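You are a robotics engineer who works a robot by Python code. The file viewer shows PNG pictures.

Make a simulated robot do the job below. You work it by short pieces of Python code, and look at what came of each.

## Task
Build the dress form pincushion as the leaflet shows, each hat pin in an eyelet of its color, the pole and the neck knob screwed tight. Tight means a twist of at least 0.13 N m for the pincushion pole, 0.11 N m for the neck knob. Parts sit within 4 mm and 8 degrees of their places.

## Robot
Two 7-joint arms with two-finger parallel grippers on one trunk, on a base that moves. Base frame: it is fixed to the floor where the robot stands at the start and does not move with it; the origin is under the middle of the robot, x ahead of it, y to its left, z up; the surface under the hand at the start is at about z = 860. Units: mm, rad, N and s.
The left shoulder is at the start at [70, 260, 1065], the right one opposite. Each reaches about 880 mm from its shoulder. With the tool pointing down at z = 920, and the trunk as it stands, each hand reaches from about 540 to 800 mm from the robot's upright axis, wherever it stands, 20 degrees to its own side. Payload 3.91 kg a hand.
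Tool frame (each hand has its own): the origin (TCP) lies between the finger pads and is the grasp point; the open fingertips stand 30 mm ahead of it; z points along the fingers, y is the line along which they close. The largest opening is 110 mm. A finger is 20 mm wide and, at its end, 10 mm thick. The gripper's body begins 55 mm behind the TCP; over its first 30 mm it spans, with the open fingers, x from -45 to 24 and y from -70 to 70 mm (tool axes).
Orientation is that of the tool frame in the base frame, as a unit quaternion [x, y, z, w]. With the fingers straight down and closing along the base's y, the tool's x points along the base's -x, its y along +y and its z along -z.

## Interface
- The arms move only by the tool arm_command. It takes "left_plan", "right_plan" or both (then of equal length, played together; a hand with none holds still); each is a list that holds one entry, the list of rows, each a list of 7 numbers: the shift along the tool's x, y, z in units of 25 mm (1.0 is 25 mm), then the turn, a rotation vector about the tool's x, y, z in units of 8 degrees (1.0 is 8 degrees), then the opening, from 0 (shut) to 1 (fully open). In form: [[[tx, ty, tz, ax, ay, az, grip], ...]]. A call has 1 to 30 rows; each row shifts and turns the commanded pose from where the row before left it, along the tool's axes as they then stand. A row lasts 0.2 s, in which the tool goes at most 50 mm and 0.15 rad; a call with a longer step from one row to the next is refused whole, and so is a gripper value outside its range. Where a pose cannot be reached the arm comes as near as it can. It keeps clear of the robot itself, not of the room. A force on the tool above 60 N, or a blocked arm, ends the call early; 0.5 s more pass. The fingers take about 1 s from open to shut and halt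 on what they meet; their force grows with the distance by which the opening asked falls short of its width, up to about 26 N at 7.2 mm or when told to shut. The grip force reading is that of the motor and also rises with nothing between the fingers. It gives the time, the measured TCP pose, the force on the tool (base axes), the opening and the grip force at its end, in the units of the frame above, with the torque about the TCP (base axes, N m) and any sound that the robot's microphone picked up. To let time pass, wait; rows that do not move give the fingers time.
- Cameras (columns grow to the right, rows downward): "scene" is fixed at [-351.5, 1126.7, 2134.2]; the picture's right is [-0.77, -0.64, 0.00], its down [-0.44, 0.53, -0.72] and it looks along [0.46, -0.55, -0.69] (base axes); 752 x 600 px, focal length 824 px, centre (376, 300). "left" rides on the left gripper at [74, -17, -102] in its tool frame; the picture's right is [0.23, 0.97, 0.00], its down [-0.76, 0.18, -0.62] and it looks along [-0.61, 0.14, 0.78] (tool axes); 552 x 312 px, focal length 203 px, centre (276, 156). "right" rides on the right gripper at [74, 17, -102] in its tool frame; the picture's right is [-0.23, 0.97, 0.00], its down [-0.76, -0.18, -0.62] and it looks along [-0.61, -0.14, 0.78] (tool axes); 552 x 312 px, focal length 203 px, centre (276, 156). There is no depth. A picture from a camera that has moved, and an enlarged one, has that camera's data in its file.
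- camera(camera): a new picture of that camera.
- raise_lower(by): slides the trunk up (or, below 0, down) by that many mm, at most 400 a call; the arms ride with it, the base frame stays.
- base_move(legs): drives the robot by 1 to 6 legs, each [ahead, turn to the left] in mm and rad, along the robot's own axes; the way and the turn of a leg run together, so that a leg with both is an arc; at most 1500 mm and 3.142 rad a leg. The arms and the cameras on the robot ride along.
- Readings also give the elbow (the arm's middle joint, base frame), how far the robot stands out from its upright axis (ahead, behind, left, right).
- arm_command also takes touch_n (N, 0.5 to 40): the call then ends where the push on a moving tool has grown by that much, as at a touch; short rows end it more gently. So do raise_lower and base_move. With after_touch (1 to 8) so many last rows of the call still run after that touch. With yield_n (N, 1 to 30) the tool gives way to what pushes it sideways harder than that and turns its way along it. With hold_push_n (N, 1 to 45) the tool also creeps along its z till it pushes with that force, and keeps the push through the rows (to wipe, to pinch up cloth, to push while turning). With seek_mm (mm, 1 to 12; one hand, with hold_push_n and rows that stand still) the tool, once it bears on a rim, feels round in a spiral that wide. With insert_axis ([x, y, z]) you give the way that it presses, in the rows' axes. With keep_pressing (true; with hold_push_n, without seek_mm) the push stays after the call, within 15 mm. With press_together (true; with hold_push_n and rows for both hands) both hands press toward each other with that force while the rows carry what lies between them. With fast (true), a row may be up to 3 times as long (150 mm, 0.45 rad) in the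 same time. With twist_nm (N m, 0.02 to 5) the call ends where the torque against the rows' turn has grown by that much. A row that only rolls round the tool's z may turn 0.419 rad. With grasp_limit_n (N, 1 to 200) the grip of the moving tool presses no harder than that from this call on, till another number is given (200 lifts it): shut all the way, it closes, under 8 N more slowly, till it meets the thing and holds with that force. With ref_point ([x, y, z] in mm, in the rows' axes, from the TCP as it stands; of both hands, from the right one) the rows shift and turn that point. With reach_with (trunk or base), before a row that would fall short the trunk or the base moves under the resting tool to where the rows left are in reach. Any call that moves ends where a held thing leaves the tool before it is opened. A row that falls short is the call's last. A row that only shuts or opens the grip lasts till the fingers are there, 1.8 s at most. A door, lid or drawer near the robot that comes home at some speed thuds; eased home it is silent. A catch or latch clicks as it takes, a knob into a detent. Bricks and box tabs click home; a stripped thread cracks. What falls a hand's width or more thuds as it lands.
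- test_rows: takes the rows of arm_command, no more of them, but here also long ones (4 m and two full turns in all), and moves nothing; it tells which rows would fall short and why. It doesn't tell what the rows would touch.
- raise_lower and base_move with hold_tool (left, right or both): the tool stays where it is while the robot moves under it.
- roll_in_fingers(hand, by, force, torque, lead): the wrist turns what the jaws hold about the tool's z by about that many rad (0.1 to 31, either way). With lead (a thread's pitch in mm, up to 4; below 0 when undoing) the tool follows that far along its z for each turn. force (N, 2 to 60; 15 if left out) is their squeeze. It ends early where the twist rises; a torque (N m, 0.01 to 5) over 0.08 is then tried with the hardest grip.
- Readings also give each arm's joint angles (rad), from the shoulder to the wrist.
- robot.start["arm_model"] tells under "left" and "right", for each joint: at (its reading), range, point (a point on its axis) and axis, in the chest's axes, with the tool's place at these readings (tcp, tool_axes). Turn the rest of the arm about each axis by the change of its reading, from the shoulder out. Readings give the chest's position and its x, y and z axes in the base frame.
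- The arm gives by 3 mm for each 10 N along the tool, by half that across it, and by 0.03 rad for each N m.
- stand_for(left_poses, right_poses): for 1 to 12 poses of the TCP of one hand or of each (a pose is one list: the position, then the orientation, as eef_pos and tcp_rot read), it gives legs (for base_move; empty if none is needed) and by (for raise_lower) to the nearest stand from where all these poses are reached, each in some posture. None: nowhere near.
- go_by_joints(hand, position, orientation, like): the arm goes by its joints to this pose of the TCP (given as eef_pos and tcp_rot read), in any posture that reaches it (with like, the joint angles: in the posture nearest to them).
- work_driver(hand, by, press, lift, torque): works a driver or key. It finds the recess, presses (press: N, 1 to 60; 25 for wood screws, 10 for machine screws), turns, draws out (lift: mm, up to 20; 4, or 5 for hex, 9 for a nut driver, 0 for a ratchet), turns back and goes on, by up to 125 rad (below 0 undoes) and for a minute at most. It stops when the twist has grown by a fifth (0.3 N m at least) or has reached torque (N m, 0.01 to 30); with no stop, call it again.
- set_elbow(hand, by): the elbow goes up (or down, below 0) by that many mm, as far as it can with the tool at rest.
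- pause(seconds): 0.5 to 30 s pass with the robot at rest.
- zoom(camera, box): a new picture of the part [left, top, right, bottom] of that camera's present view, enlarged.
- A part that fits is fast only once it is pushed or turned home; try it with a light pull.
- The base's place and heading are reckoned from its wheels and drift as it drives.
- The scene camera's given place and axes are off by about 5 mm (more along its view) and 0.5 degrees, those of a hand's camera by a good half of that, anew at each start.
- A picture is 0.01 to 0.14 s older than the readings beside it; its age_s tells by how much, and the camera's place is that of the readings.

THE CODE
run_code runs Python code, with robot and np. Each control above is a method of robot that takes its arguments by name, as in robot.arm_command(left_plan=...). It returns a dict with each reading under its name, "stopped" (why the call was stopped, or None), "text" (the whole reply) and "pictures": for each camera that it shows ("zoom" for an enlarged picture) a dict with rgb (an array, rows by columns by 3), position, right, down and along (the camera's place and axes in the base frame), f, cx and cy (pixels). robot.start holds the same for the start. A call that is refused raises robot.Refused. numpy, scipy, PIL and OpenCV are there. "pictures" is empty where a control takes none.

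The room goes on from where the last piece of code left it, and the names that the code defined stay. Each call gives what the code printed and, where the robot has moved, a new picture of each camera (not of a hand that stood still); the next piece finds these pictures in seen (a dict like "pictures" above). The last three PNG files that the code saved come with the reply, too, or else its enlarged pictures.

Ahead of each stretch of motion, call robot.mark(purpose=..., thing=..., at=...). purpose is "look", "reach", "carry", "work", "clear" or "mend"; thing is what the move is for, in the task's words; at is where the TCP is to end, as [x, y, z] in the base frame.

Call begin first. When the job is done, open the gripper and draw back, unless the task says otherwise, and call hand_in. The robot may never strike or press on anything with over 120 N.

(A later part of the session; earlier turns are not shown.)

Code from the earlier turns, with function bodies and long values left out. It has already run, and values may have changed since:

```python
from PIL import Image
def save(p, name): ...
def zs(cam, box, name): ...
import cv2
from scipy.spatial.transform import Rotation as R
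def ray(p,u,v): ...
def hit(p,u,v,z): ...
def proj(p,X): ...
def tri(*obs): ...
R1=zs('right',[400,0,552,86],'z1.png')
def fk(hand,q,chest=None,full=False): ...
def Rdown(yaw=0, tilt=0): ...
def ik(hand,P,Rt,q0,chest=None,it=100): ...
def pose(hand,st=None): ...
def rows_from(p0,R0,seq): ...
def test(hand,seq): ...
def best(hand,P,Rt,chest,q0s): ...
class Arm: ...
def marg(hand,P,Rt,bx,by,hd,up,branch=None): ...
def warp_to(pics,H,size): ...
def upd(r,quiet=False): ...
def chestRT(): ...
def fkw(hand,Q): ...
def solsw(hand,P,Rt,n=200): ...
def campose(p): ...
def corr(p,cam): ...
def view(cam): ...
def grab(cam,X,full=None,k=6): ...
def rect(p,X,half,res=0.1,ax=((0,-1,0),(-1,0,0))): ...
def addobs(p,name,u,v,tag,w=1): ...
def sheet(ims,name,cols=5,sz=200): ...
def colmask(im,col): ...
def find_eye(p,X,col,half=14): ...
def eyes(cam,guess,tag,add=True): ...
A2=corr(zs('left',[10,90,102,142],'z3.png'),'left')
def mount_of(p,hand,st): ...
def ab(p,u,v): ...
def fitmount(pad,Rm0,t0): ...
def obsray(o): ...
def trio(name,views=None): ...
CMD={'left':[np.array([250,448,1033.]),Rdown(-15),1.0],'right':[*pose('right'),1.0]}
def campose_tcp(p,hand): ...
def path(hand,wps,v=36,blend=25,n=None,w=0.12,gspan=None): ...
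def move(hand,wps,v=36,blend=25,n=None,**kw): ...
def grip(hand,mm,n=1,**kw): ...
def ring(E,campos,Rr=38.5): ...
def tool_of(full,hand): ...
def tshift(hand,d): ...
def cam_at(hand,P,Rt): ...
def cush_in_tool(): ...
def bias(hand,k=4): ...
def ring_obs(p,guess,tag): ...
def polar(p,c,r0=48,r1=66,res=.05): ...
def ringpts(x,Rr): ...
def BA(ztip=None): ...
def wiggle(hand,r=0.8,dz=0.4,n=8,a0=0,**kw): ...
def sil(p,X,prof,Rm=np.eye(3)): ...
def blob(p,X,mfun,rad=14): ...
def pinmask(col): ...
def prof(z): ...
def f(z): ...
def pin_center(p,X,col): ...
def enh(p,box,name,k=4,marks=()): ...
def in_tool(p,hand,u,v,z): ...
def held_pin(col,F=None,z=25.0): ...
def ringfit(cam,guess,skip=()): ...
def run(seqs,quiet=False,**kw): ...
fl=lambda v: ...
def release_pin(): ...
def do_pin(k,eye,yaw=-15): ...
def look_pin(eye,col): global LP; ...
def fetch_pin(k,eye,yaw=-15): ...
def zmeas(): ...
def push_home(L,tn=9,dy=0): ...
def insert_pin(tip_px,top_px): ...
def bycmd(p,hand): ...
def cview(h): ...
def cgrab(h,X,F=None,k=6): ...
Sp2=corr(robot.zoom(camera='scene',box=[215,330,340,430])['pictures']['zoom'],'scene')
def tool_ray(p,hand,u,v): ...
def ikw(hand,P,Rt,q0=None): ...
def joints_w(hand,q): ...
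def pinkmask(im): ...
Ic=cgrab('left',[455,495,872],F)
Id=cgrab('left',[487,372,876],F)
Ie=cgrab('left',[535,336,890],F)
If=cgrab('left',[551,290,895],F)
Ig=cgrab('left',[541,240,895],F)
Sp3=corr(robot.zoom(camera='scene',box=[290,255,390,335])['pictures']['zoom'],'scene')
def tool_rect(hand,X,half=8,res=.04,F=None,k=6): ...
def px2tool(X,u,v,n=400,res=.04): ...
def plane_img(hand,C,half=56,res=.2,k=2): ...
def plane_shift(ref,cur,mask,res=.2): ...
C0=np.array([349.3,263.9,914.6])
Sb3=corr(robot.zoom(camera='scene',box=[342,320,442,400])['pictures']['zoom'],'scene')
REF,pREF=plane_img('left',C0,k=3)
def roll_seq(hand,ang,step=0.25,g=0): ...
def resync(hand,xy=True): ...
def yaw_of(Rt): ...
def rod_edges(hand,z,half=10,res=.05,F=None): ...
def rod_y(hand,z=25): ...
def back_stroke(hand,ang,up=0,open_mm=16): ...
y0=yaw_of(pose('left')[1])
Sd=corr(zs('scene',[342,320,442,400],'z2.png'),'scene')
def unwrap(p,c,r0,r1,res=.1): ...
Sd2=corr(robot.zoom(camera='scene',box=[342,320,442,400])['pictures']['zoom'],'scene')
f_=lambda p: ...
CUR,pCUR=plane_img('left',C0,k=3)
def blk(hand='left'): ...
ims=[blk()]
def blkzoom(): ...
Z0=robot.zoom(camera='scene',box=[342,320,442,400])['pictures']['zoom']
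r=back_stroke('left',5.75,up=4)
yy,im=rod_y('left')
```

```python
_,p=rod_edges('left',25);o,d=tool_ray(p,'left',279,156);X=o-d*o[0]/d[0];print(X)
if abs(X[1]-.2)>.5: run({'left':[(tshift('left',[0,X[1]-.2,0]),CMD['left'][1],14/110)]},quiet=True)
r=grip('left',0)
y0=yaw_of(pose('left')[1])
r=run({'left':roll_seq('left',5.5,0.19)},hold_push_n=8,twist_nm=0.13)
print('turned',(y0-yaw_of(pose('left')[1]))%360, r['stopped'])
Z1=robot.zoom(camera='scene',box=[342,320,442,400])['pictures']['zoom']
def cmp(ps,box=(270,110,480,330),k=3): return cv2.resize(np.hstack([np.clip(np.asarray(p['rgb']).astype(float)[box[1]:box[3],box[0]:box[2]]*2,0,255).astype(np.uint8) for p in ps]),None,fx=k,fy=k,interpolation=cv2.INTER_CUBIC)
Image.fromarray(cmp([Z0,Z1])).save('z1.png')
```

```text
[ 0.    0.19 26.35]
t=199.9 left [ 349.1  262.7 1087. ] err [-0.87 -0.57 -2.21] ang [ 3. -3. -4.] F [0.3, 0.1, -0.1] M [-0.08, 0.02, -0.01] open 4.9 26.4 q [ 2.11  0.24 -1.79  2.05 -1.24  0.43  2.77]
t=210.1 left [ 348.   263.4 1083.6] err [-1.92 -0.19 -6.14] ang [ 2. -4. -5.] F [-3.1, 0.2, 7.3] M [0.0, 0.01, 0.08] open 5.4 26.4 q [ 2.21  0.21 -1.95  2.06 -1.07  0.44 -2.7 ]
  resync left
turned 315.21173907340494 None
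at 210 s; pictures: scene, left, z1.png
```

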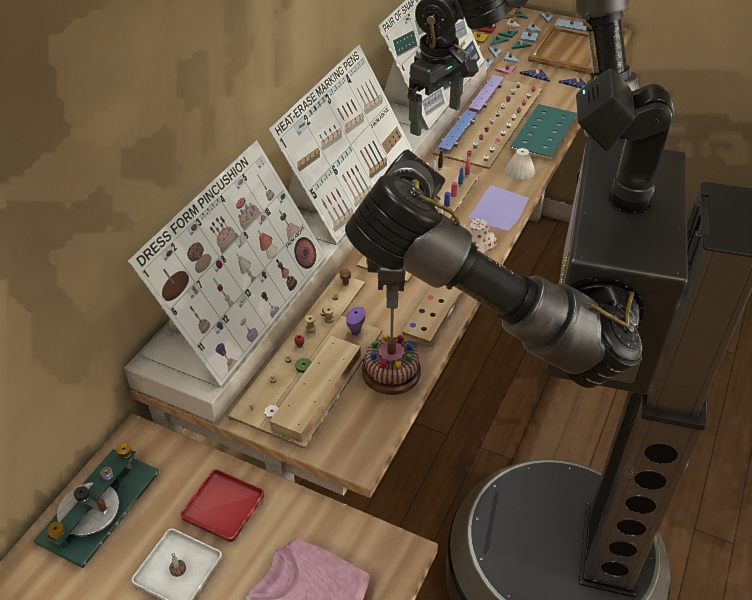

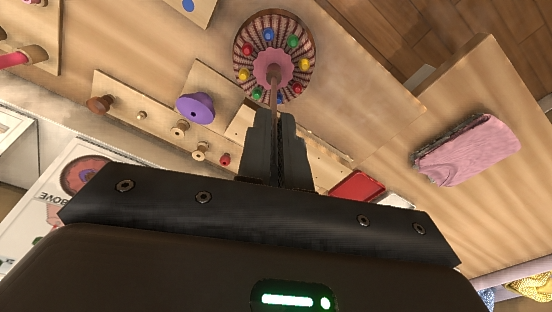

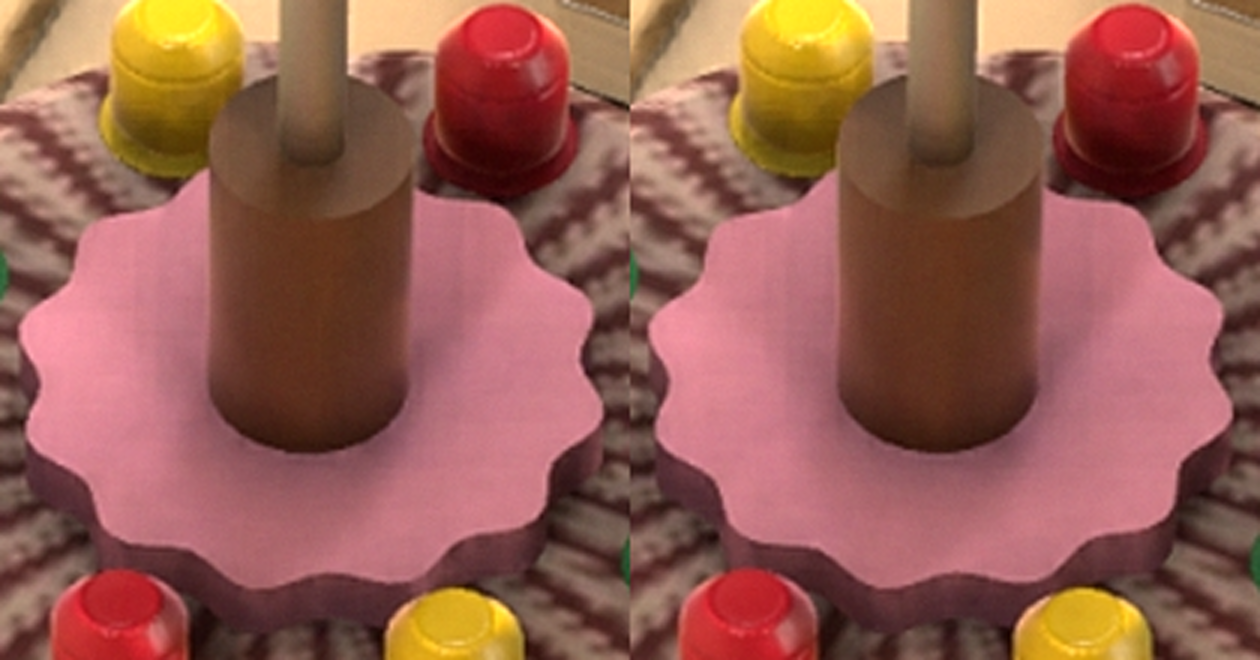

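```python
Z1c=corr(Z1,'scene');print(hit(Z1c,373.7,159,952),hit(Z1c,373,233,920.3))
AX=np.array([349.9,264.3,946.])
def side_pose(az,tilt,s=None,z=None,zt=12):
    Rt=Rdown(az,tilt)
    if s is None: return AX-Rt@[0,0,zt],Rt
    return np.r_[AX[:2]-s*np.array([np.cos(np.radians(az)),np.sin(np.radians(az))]),z],Rt
for az in (0,-30,-60,-90,-120):
    P,Rt=side_pose(az,40);Q,m=solsw('left',P,Rt);sel=(Q[:,1]<1.57)&(Q[:,2]<0)&(Q[:,0]>0.5)
    print(az,P,m[sel].max() if sel.any() else None,Q[sel][np.argmax(m[sel])] if sel.any() else None)
y_now=yaw_of(CMD['left'][1]);print(y_now)
for az in (-30,-50):
    ang=np.radians((az-y_now)%360)
    seq=[(p,Rm) for p,Rm,g in roll_seq('left',-ang,1.0)]+[side_pose(az,15,45,1080),side_pose(az,40,40,1000),side_pose(az,40)]+[side_pose(az-a,40) for a in (15,30,45,60)]
    print(az,test('left',seq))
```

```text
[350.06 264.59 952.  ] [351.75 262.35 920.3 ]
0 [342.19 264.3  955.19] 0.03868139464606113 [ 2.09 -0.1  -2.52  2.47 -0.64 -0.97 -2.93]
-30 [343.22 268.16 955.19] 0.12201869513991559 [ 1.94  0.46 -2.43  2.39 -0.21 -0.63  2.03]
-60 [346.04 270.98 955.19] 0.32659923389783474 [ 1.19  0.71 -1.23  2.19 -1.1  -0.11  1.41]
-90 [349.9  272.01 955.19] 0.5738073291038058 [ 1.53  0.63 -1.7   1.94 -0.89  0.37  0.94]
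-120 [353.76 270.98 955.19] 0.5445612697072781 [ 1.74  0.38 -2.02  1.7  -0.88  0.76  0.46]
35.371873905225506
-30 every row is in reach
-50 every row is in reach
at 210 s; pictures: scene
```

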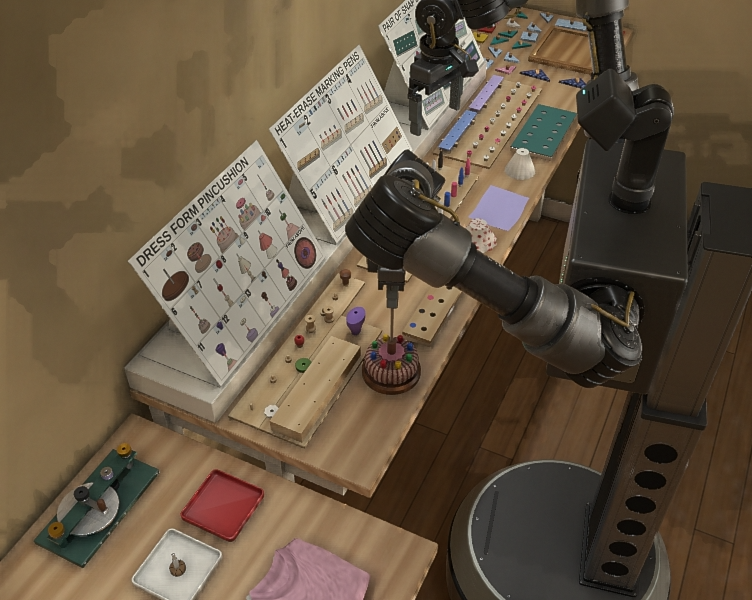

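```python
AX=np.array([350.0,264.6,946.]);az=-60
robot.mark(purpose='reach',thing='pincushion pole',at=fl(side_pose(az,40)[0]))
r=grip('left',24,quiet=True);resync('left',xy=False)
ang=np.radians((az-yaw_of(CMD['left'][1]))%360)
seq=[(p+[0,0,min(3,i)],Rm,(24+10*min(1,i/6))/110) for i,(p,Rm,g) in enumerate(roll_seq('left',-ang,0.41))]
keep=list(CMD['left']);CMD['left']=[seq[-1][0],seq[-1][1],seq[-1][2]]
Pf,Rf=side_pose(az,40)
seq+=path('left',[(*side_pose(az,12,42,1082),None),(*side_pose(az,40,42,1010),None),(Pf-Rf@[0,0,30],Rf,32/110)],v=24,blend=18,w=.11)
CMD['left']=keep;print(len(seq))
r=run({'left':seq})
F=cview('left');Ua=cgrab('left',AX,F,k=3);save(Ua,'z1.png');Ub=corr(zs('scene',[330,290,455,390],'z2.png'),'scene')
```

```text
22
t=216.4 left [337.7 289.1 973.9] err [ 0.29  0.75 -3.81] ang [ 2.  1. -7.] F [0.2, 0.7, 0.3] M [0.01, 0.03, 0.01] open 31.9 0.0 q [ 1.6   0.79 -1.78  2.22 -0.72 -0.02  1.45]
  resync left
at 216 s; pictures: scene, left, z1.png, z2.png
```

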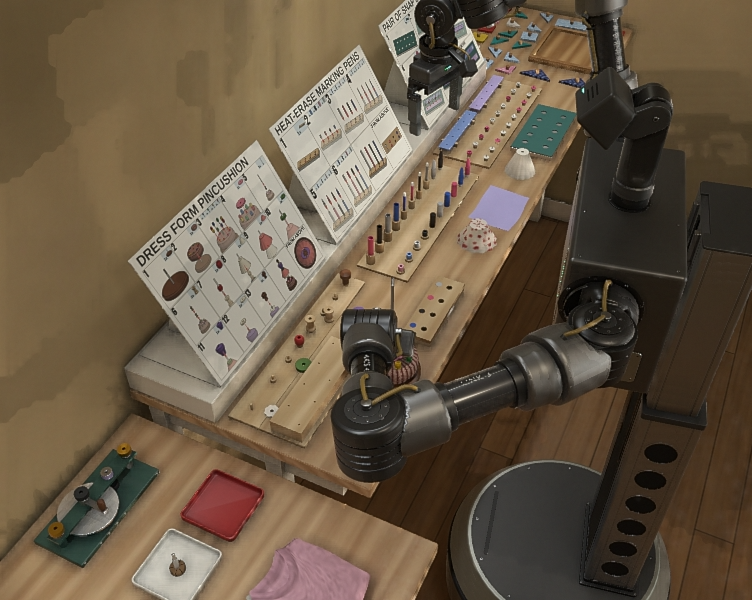

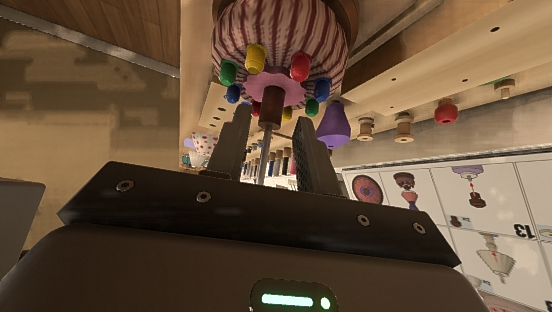

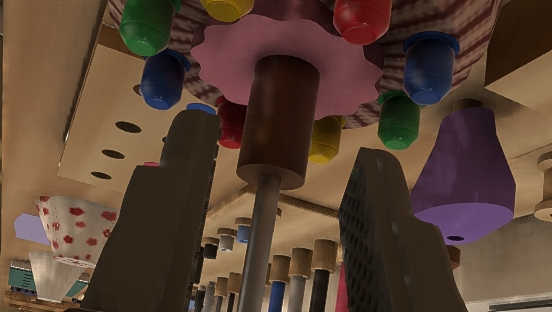

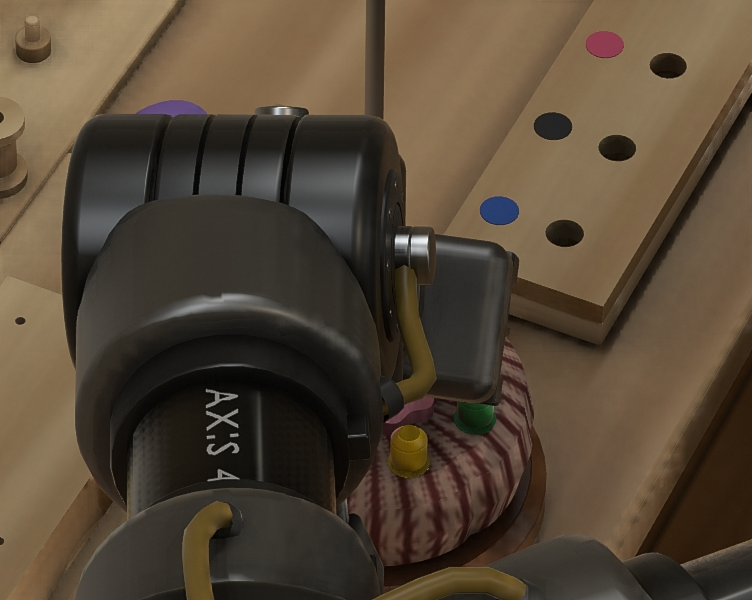

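```python
u_=np.array([np.cos(np.radians(az)),np.sin(np.radians(az)),0]);w_=np.array([-u_[1],u_[0],0])
def on_plane(p,u,v,X,n): o,d=ray(p,u,v);return o+d*((X-o)@n)/(d@n)
top=on_plane(Ua,270.5,177,AX,u_);bot=on_plane(Ua,287.5,70,AX,u_);print(top,bot,(top-AX)@w_,(bot-AX)@w_)
print(np.linalg.norm(on_plane(Ua,237,172,AX,u_)-on_plane(Ua,304,182,AX,u_)))
AX=np.r_[((top+bot)/2)[:2],top[2]-6];print(AX)
assert abs(top[2]-952)<3
Pf,Rf=side_pose(az,40)
r=move('left',[(Pf,CMD['left'][1],28/110)],v=10,touch_n=4)
assert not r['stopped']
r=grip('left',0)
def axis_torque(r,hand='left'):
    F_=np.array(r[hand+'_ft_force']);M_=np.array(r[hand+'_moment']);d=(np.array(r[hand+'_eef_pos'])-AX)/1000;return M_[2]+d[0]*F_[1]-d[1]*F_[0]
print(axis_torque(r))
Uc=cgrab('left',AX-[0,0,12],k=2);save(Uc,'z1.png')
```

```text
[348.86 263.94 951.59] [348.72 263.86 921.19] -1.3212163555913066 -1.4827727634689714
17.351103363163926
[348.79 263.9  945.59]
t=218.4 left [344.8 270.1 953.9] err [ 0.78 -0.2   0.12] ang [-1. -0. -0.] F [-0.6, 0.6, -0.2] M [0.0, 0.02, 0.04] open 29.2 0.1 q [ 1.55  0.73 -1.78  2.2  -0.7  -0.08  1.44]
t=218.9 left [344.4 269.9 953.9] err [ 0.39 -0.39  0.12] ang [-2.  1. -2.] F [-1.1, 0.2, 0.2] M [0.02, 0.0, -0.02] open 17.0 25.7 q [ 1.55  0.73 -1.78  2.2  -0.7  -0.08  1.44]
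-0.01427607041135432
at 219 s; pictures: scene, left, z1.png
```

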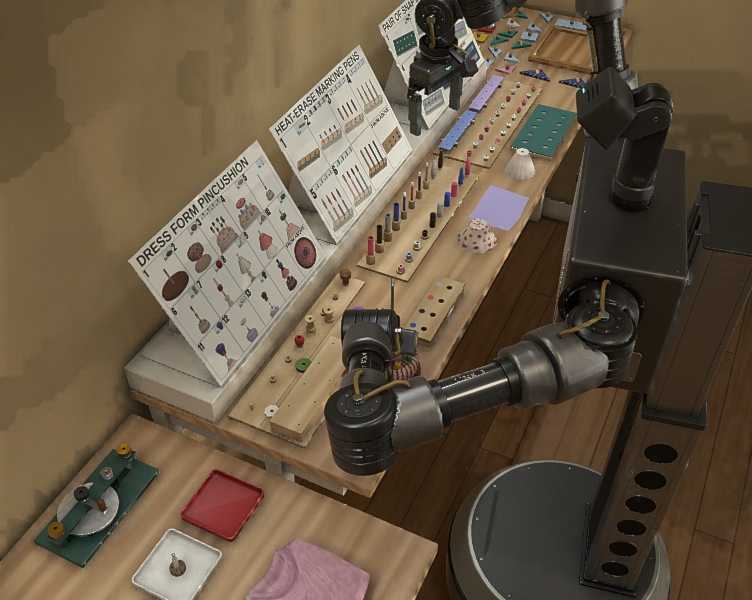

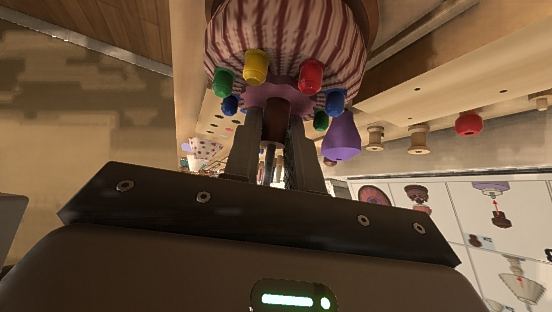

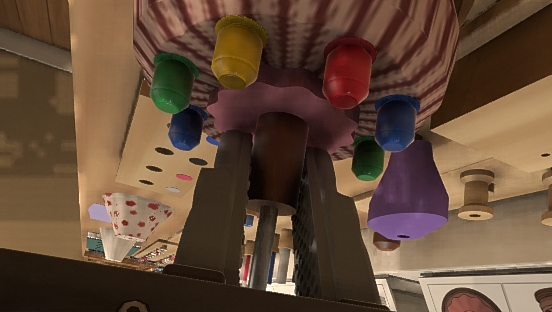

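```python
robot.mark(purpose='work',thing='pincushion pole',at=fl(CMD['left'][0]))
def orbit(hand,deg,n,C,extra=np.zeros(3),still=2,g=0):
    P,Rt,_=CMD[hand];seq=[]
    for i in range(n):
        Rz=R.from_euler('z',deg*(i+1)/n,degrees=True).as_matrix();seq.append((C+Rz@(P+extra*min(1,(i+1)/2)-C),Rz@Rt,g))
    return seq+[seq[-1]]*still
def pin_angle():
    p=corr(robot.zoom(camera='scene',box=[342,320,442,400])['pictures']['zoom'],'scene');return p
r=run({'left':orbit('left',0,2,AX,CMD['left'][1]@[0.96,0,2.3],still=0)});print('T',round(axis_torque(r),3))
tot=0
for i in range(5):
    r=run({'left':orbit('left',-5,3,AX)},twist_nm=0.22);tot+=5;T=axis_torque(r);print(tot,'T',round(T,3))
    if T>0.17 or r['stopped']: break
Ud=cgrab('left',AX-[0,0,12],k=2)
Image.fromarray(np.hstack([rect(Uc,[AX[0],AX[1],914.6],60,.2)[0],rect(Ud,[AX[0],AX[1],914.6],60,.2)[0]])).save('z1.png');save(pin_angle(),'z2.png')
```

```text
t=219.4 left [344.4 269.9 953.9] err [0.04 0.26 2.51] ang [-2.  1. -2.] F [-0.2, 0.3, 4.8] M [0.02, 0.09, -0.06] open 17.0 26.5 q [ 1.55  0.73 -1.78  2.2  -0.7  -0.08  1.44]
T -0.06
t=220.9 left [344.9 270.2 953.9] err [-0.5  -0.14  2.5 ] ang [-3. -0.  9.] F [-1.0, 1.1, 5.8] M [0.03, 0.06, 0.08] open 17.0 25.8 q [ 1.55  0.72 -1.78  2.16 -0.7  -0.01  1.36]
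5 T 0.082
t=222.0 left [346.5 269.9 953.8] err [0.38 0.7  1.79] ang [-7. -2.  9.] F [-0.2, 0.5, 5.8] M [0.01, 0.02, 0.1] open 17.0 25.4 q [ 1.55  0.72 -1.78  2.12 -0.71  0.08  1.28]
10 T 0.1
t=223.1 left [347.5 270.9 954.2] err [0.26 0.57 2.56] ang [-9.  1.  7.] F [-1.9, -0.9, 5.6] M [0.0, 0.05, 0.09] open 17.0 25.6 q [ 1.56  0.7  -1.78  2.07 -0.73  0.16  1.2 ]
15 T 0.104
t=224.2 left [347.7 270.4 954.2] err [0.57 0.04 2.29] ang [-8.  2.  7.] F [-1.5, -0.3, 5.0] M [-0.02, 0.04, 0.08] open 16.9 26.1 q [ 1.57  0.68 -1.79  2.03 -0.75  0.24  1.12]
20 T 0.09
t=225.3 left [348.2 270.7 954.2] err [-0.22  0.02  2.05] ang [-1.  1.  7.] F [-3.7, 0.6, 6.9] M [-0.03, 0.01, 0.09] open 16.4 26.1 q [ 1.6   0.65 -1.82  1.99 -0.75  0.31  1.05]
25 T 0.115
at 225 s; pictures: scene, left, z1.png, z2.png
```

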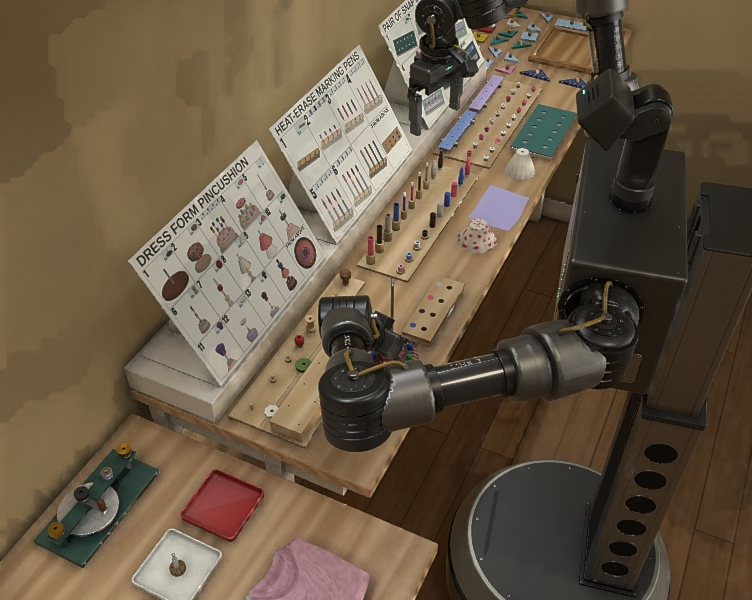

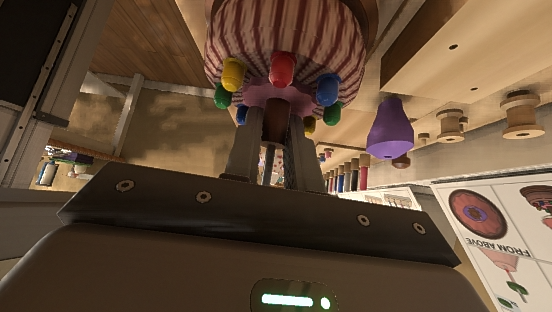

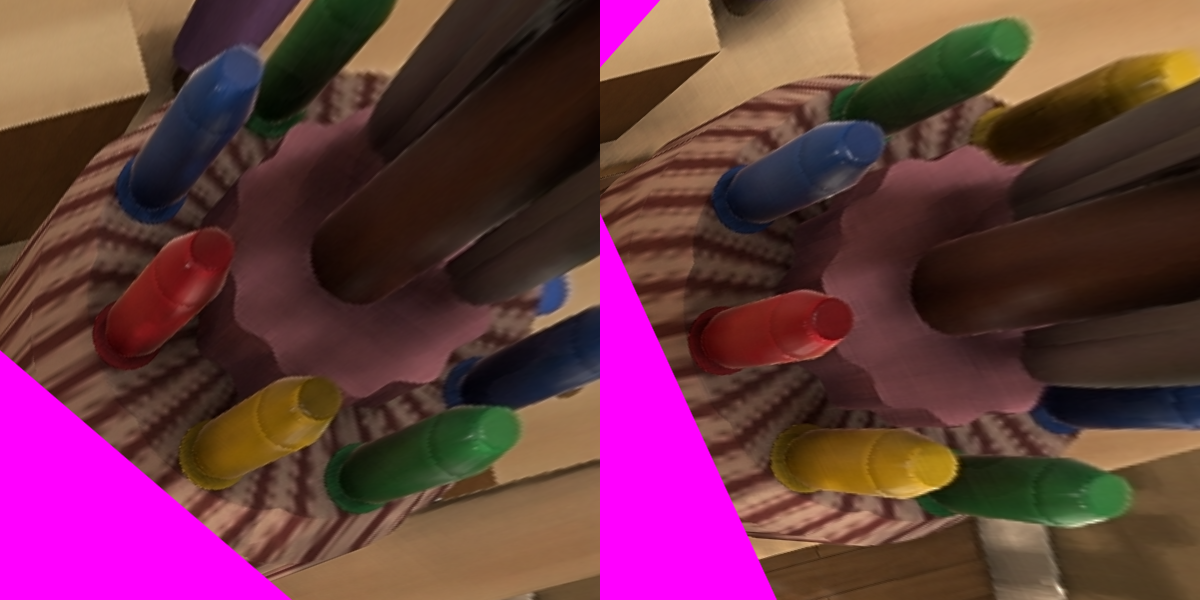

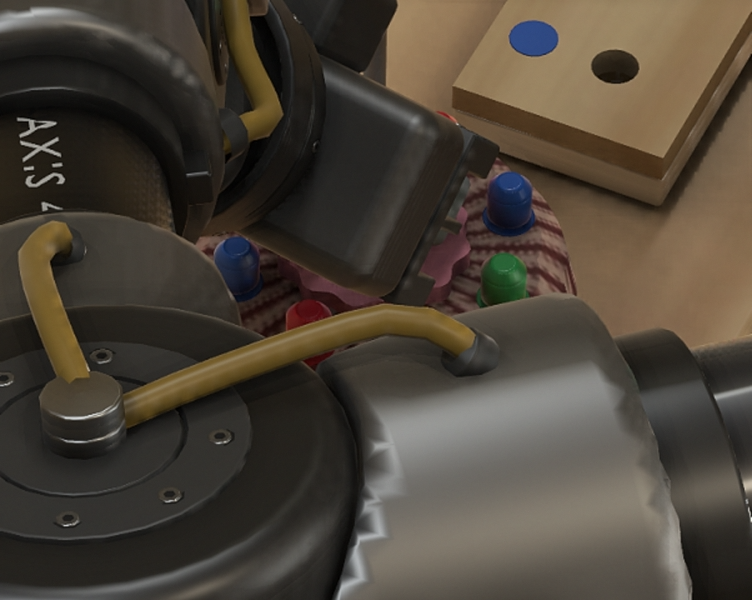

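```python
def crop_enh(p,box,k):
    c=np.asarray(p['rgb']).astype(float)[box[1]:box[3],box[0]:box[2]];c=c/np.percentile(c[...,0],60)*150
    return cv2.resize(np.clip(c,0,255).astype(np.uint8),None,fx=k,fy=k,interpolation=cv2.INTER_CUBIC)
Image.fromarray(np.hstack([crop_enh(Uc,(235,100,325,230),6),crop_enh(Ud,(235,100,325,230),6)])).save('z1.png')
Ue=cgrab('left',AX-[0,0,8]);Image.fromarray(crop_enh(Ue,(130,0,420,312),2)).save('z2.png')
Ts=[]
for i in range(3):
    r=robot.pause(seconds=.5);Ts.append(axis_torque(r));print(r['left_moment'],r['left_ft_force'])
print(Ts)
```

```text
[-0.02, 0.04, 0.0] [-3.5, 1.8, 7.4]
[-0.05, 0.05, 0.04] [-4.3, 3.3, 5.2]
[-0.05, 0.01, -0.01] [-3.6, 1.4, 5.8]
[np.float64(0.02274898370731487), np.float64(0.070781025887908), np.float64(0.016023418273483164)]
at 227 s; pictures: scene, z1.png, z2.png
```

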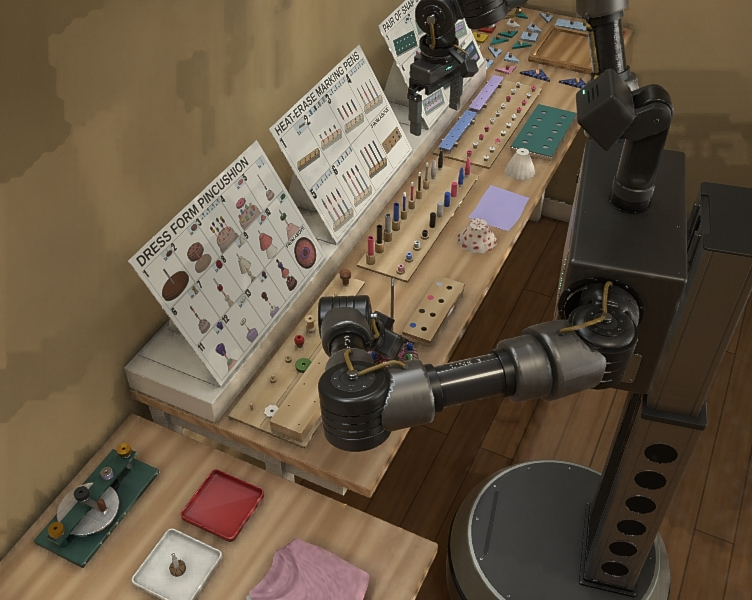

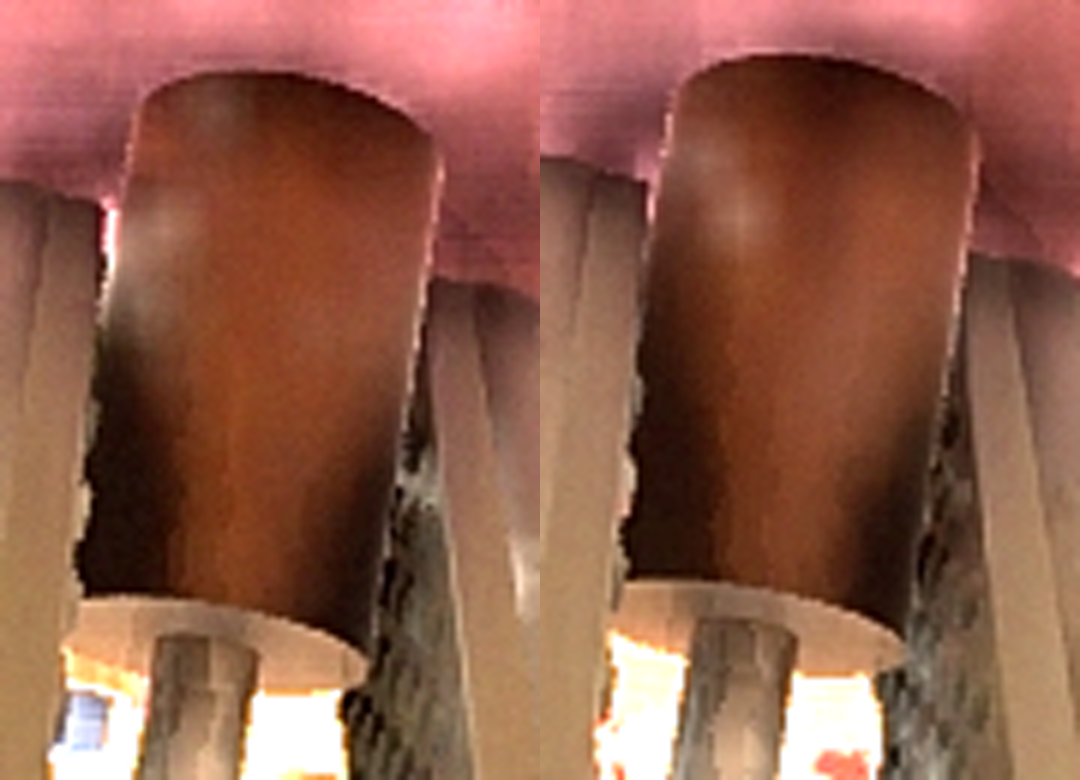

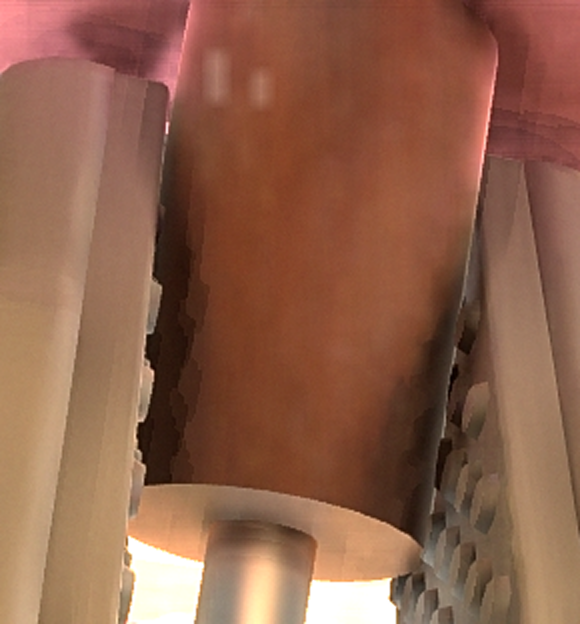

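```python
AX=AX+[0.4,1.3,0]
seq=orbit('left',-50,20,AX,np.array([-0.6,0.3,-0.8]),still=0)
print(robot.test_rows(left_plan=[rows_from(*CMD['left'][:2],seq)])['text'])
y0=yaw_of(pose('left')[1]);Ug=cgrab('left',AX-[0,0,8],k=4)
r=run({'left':seq},twist_nm=0.16);print('T',axis_torque(r),'turned',y0-yaw_of(pose('left')[1]),r['stopped'])
Uh=cgrab('left',AX-[0,0,8],k=4)
Image.fromarray(np.hstack([crop_enh(Ug,(170,30,380,290),3),crop_enh(Uh,(170,30,380,290),3)])).save('z1.png');save(pin_angle(),'z2.png')
```

```text
every row is in reach
t=228.6 left [349.1 270.6 953.4] err [-3.29  0.86  2.83] ang [ -5.   1. 749.] F [1.1, -1.4, 0.7] M [-0.04, 0.04, -0.1] open 16.5 26.0 q [ 1.62  0.61 -1.84  1.93 -0.79  0.41  0.92]
  resync left
   ['stopped in row 4 (left hand): the torque grew by the amount asked; the commanded pose is now the measured one']
T -0.1058209250740706 turned 7.46528302059393 stopped in row 4 (left hand): the torque grew by the amount asked; the commanded pose is now the measured one
at 229 s; pictures: scene, left, z1.png, z2.png
```

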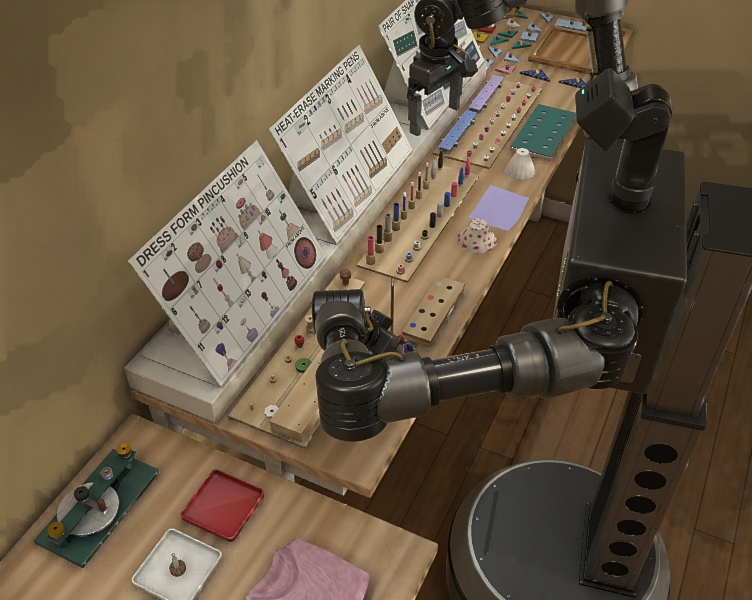

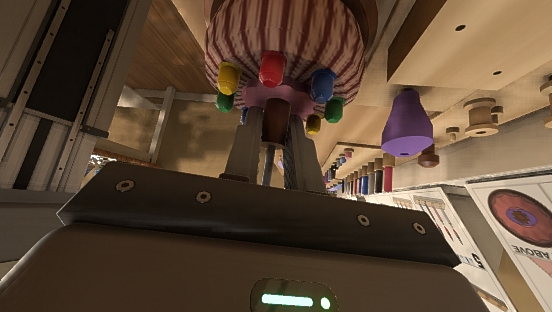

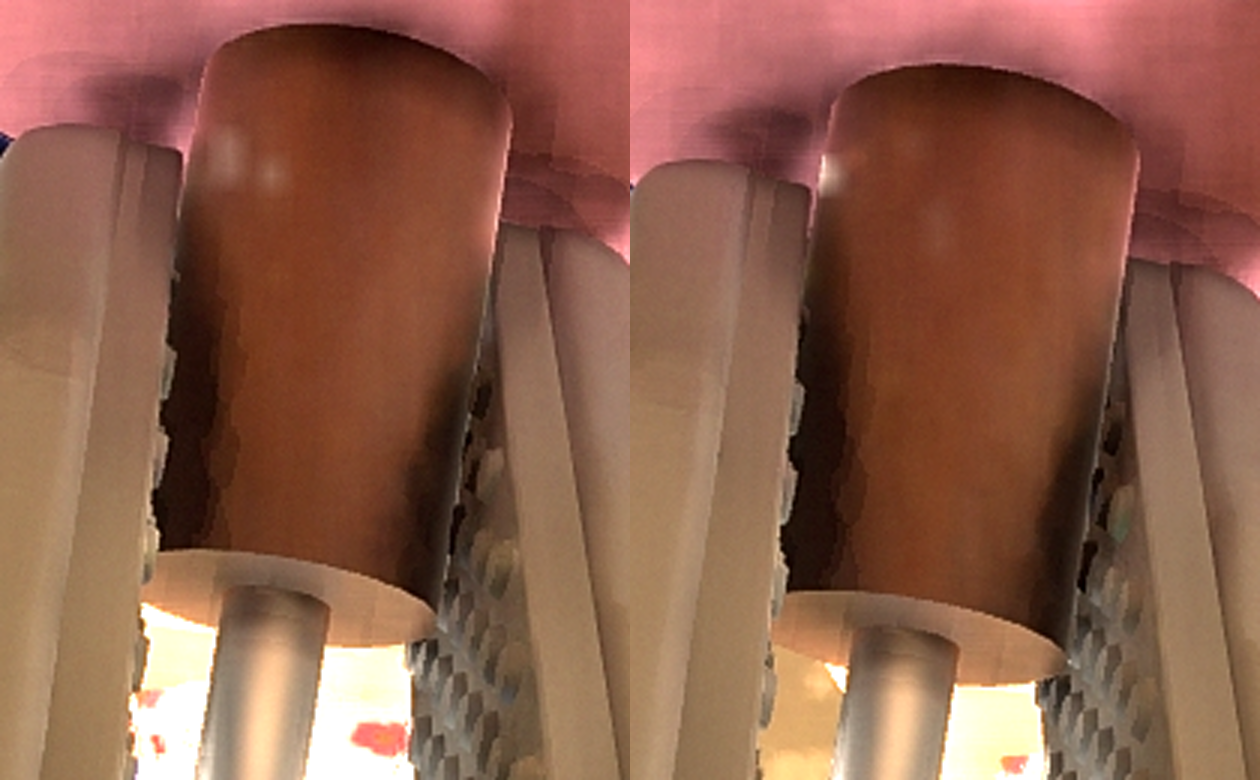

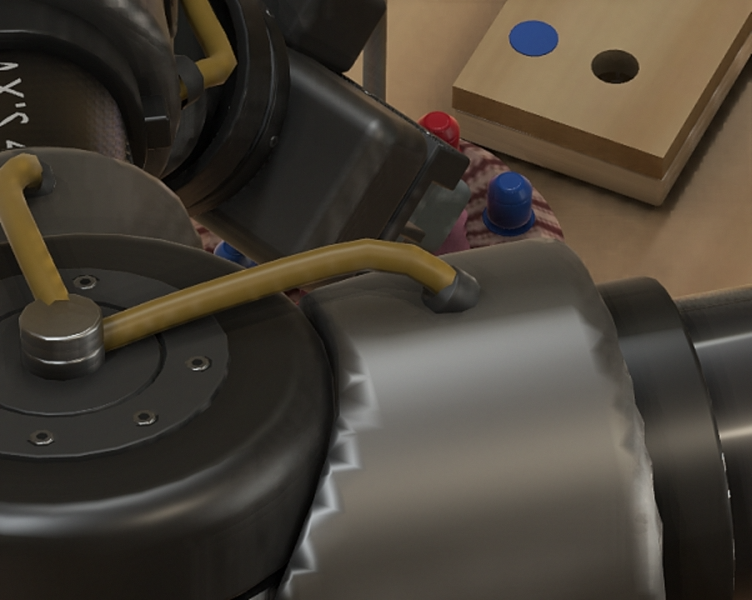

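```python
resync('left');P,Rt=pose('left');Pc,Rc_=campose_tcp(robot.camera(camera='left')['pictures']['left'],'left');CMD['left'][1]=R.from_matrix([Rt,Rc_]).mean().as_matrix()
AX=CMD['left'][0]+CMD['left'][1]@[0,0,12];print(AX)
u_=CMD['left'][1][:,2]*[1,1,0];u_/=np.linalg.norm(u_);AX=AX-u_*1.0
r=run({'left':orbit('left',-0.15,2,AX,CMD['left'][1]@[1.4,0,3.2],still=3)});T0_=axis_torque(r);print('T0',T0_)
y0=yaw_of(pose('left')[1])
r=run({'left':orbit('left',-40,24,AX,still=0)},twist_nm=float(np.clip(0.21-r['left_moment'][2],0.12,0.3)));print('T',axis_torque(r),'turned',y0-yaw_of(pose('left')[1]),r['stopped'])
Uh=cgrab('left',AX-[0,0,12],k=2)
Image.fromarray(np.hstack([rect(Ud,[AX[0],AX[1],914.6],60,.2)[0],rect(Uh,[AX[0],AX[1],914.6],60,.2)[0]])).save('z1.png');save(pin_angle(),'z2.png')
```

```text
[349.1  263.4  944.85]
t=229.7 left [349.2 270.6 953.4] err [0.1  0.99 3.73] ang [-1.  0.  1.] F [-2.6, 1.8, 11.2] M [0.03, 0.07, 0.01] open 16.5 25.8 q [ 1.62  0.61 -1.84  1.93 -0.79  0.41  0.92]
  resync left
T0 0.026241980286755236
t=231.8 left [349.3 271.5 953.5] err [-4.71  2.42 -0.36] ang [ -4.   2. 597.] F [0.6, -1.2, -0.5] M [-0.13, 0.0, -0.1] open 16.7 25.9 q [ 1.63  0.57 -1.85  1.88 -0.82  0.49  0.83]
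  resync left
   ['stopped in row 5 (left hand): the torque grew by the amount asked; the commanded pose is now the measured one']
T -0.10445769019186683 turned 5.721139805268152 stopped in row 5 (left hand): the torque grew by the amount asked; the commanded pose is now the measured one
at 232 s; pictures: scene, left, z1.png, z2.png
```

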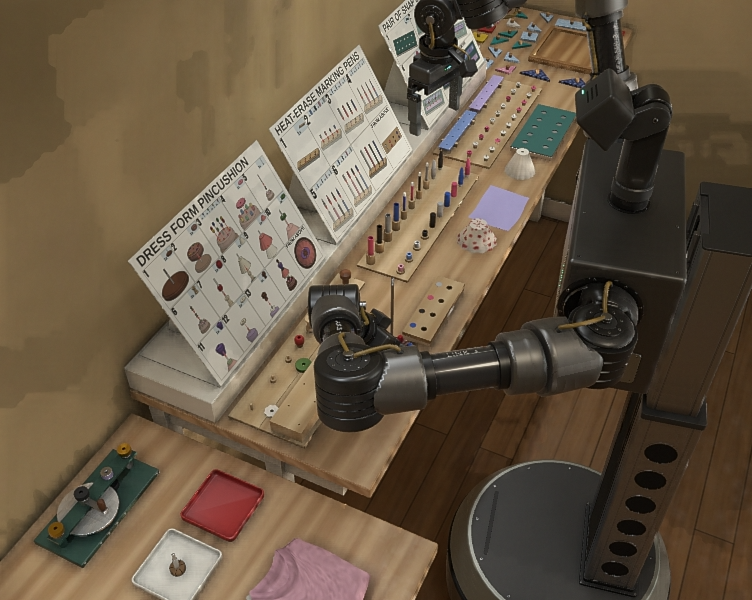

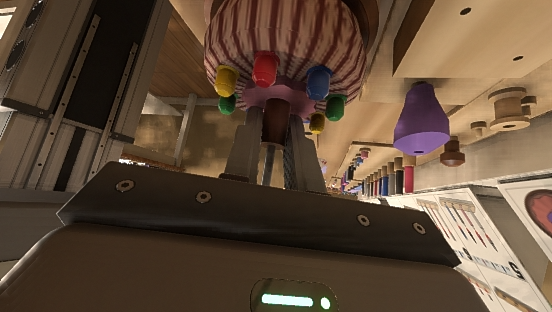

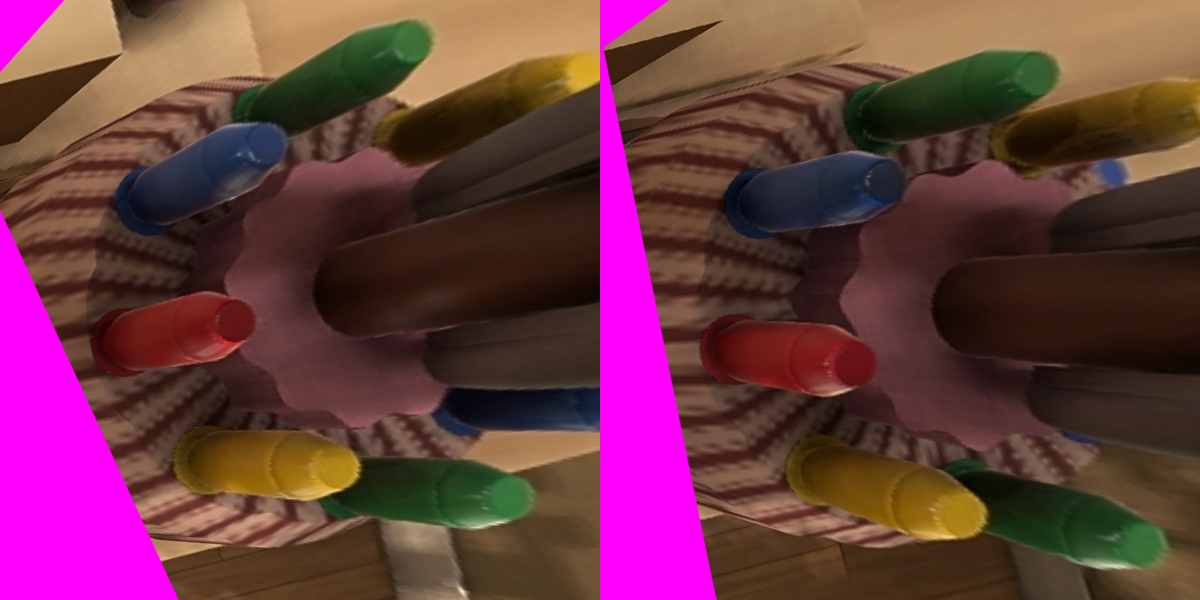

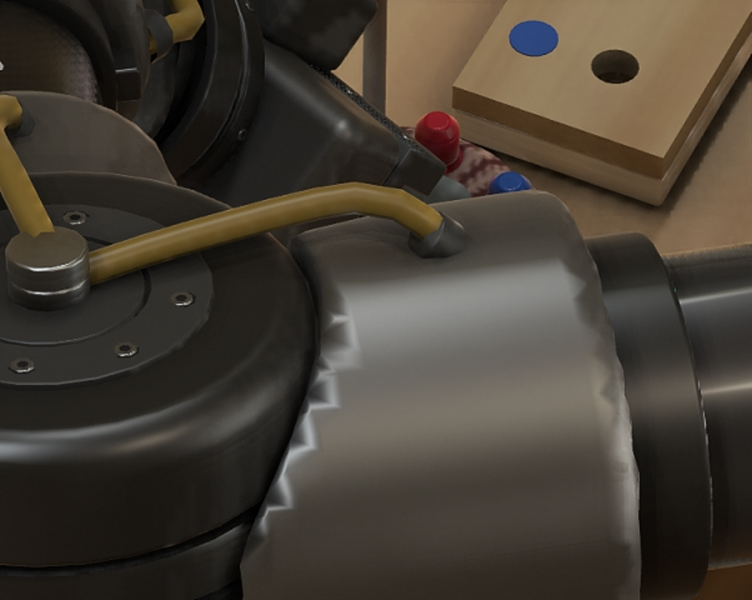

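```python
R1c=corr(R1,'right');A2=corr(A2['raw'],'left')
Sx=corr(robot.zoom(camera='scene',box=[290,255,390,335])['pictures']['zoom'],'scene');save(Sx,'z1.png')
print('spool1',tri((If,240,187),(Sp3,152,476)),tri((If,240,187),(R1c,179,250)))
print('spool2',tri((A2,360,281),(R1c,59,257)))
print('bead',tri((Ie,299,183),(Sp2,505,44)),tri((Ie,299,183),(R1c,280,191)))
print('green',tri((Id,306,192),(Sp2,532,204)))
print('white',tri((Ic,300,167),(Sp2,342,485)))
print('bodice',tri((A2,192,130),(R1c,120,97)),tri((Ua,455,239),(A2,192,130)))
save(Ig,'z2.png')
```

```text
spool1 (array([557.46, 283.55, 894.82]), [0.6, 0.6]) (array([550.62, 291.7 , 902.43]), [0.5, 0.5])
spool2 (array([543.74, 240.61, 897.91]), [0.2, 0.2])
bead (array([703.22, 190.09, 662.4 ]), [0.7, 0.7]) (array([538.24, 338.12, 890.84]), [0.5, 0.5])
green (array([488.73, 376.66, 880.27]), [0.2, 0.2])
white (array([455.77, 498.59, 872.01]), [1.0, 1.0])
bodice (array([472.14, 233.69, 929.81]), [0.3, 0.3]) (array([473.91, 230.86, 928.07]), [1.1, 1.1])
at 232 s; pictures: z1.png, z2.png
```

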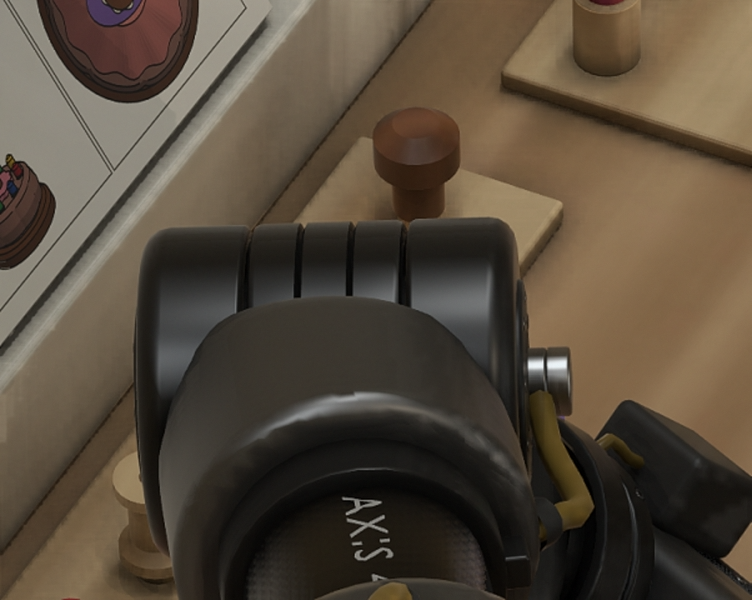

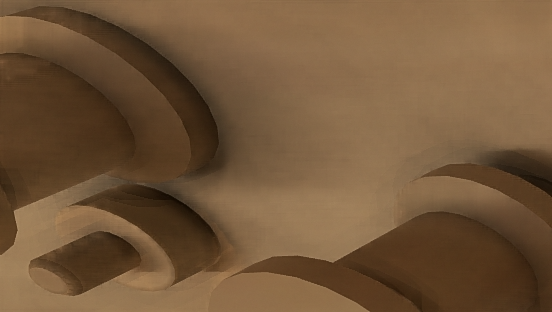

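```python
resync('left');P,Rt=pose('left');Pc,Rc_=campose_tcp(robot.camera(camera='left')['pictures']['left'],'left');CMD['left'][1]=R.from_matrix([Rt,Rc_]).mean().as_matrix()
robot.mark(purpose='clear',thing='pincushion pole',at=fl(tshift('left',[0,0,-60])))
r=grip('left',30,quiet=True)
SP1=np.array([551,291,902.]);Rs=Rdown(8)
robot.mark(purpose='reach',thing='spool',at=fl(SP1+[0,0,22]))
wps=[(tshift('left',[0,0,-62]),None,34/110),([430,335,1000],Rdown(-50,15),42/110),([535,300,975],Rs,42/110),(SP1+[0,0,44],Rs,42/110)]
seq=path('left',wps,v=30,blend=20,w=.13);print(len(seq),robot.test_rows(left_plan=[rows_from(*CMD['left'][:2],seq)])['text'])
def pole_clear(seq,C=(349.3,264.3),top=1125):
    pts=np.array([[x_,y_,z_] for x_ in(-24,0,24) for y_ in np.linspace(-60,60,7) for z_ in(-55,-85,-110)]+[[x_,y_,z_] for x_ in(-45,) for y_ in(-25,0,25) for z_ in(-70,-110)]+[[x_,y_,z_] for x_ in(55,95) for y_ in(-38,0,38) for z_ in(-85,-125)]+[[48*np.cos(a),48*np.sin(a),z_] for a in np.arange(0,6.28,.5) for z_ in(-135,-190,-235)])
    out=[]
    for p,Rm,g in seq:
        W=pts@Rm.T+p;d=np.hypot(W[:,0]-C[0],W[:,1]-C[1]);d=np.hypot(d,np.maximum(0,W[:,2]-top));out.append(d.min())
    return np.round(out)
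print(pole_clear(seq))
assert pole_clear(seq).min()>12
r=run({'left':seq})
F=cview('left');Xa=[0,0,44];a,pa=tool_rect('left',Xa,20,.1,F,k=4);Va=pa;Vb=cgrab('left',[544,240,890],F,k=4);Vc=cgrab('left',[538,338,885],F,k=4)
Image.fromarray(a).save('z1.png');Image.fromarray(np.hstack([Vb['rgb'],Vc['rgb']]).astype(np.uint8)).save('z2.png')
Sy=corr(zs('scene',[330,260,470,400],'z3.png'),'scene')
```

```text
21 every row is in reach
[ 26.  40.  56.  58.  53.  51.  47.  39.  38.  43.  51.  54.  58.  69.  57.  53.  62.  81.  97. 105. 108.]
t=236.9 left [552.7 291.6 945.8] err [1.54 0.25 0.28] ang [-3.  2.  6.] F [1.0, -0.1, -0.2] M [0.04, 0.02, -0.05] open 41.6 0.0 q [ 1.74 -0.16 -2.09  0.89 -1.24  0.47  2.35]
at 237 s; pictures: scene, left, z1.png, z2.png, z3.png
```

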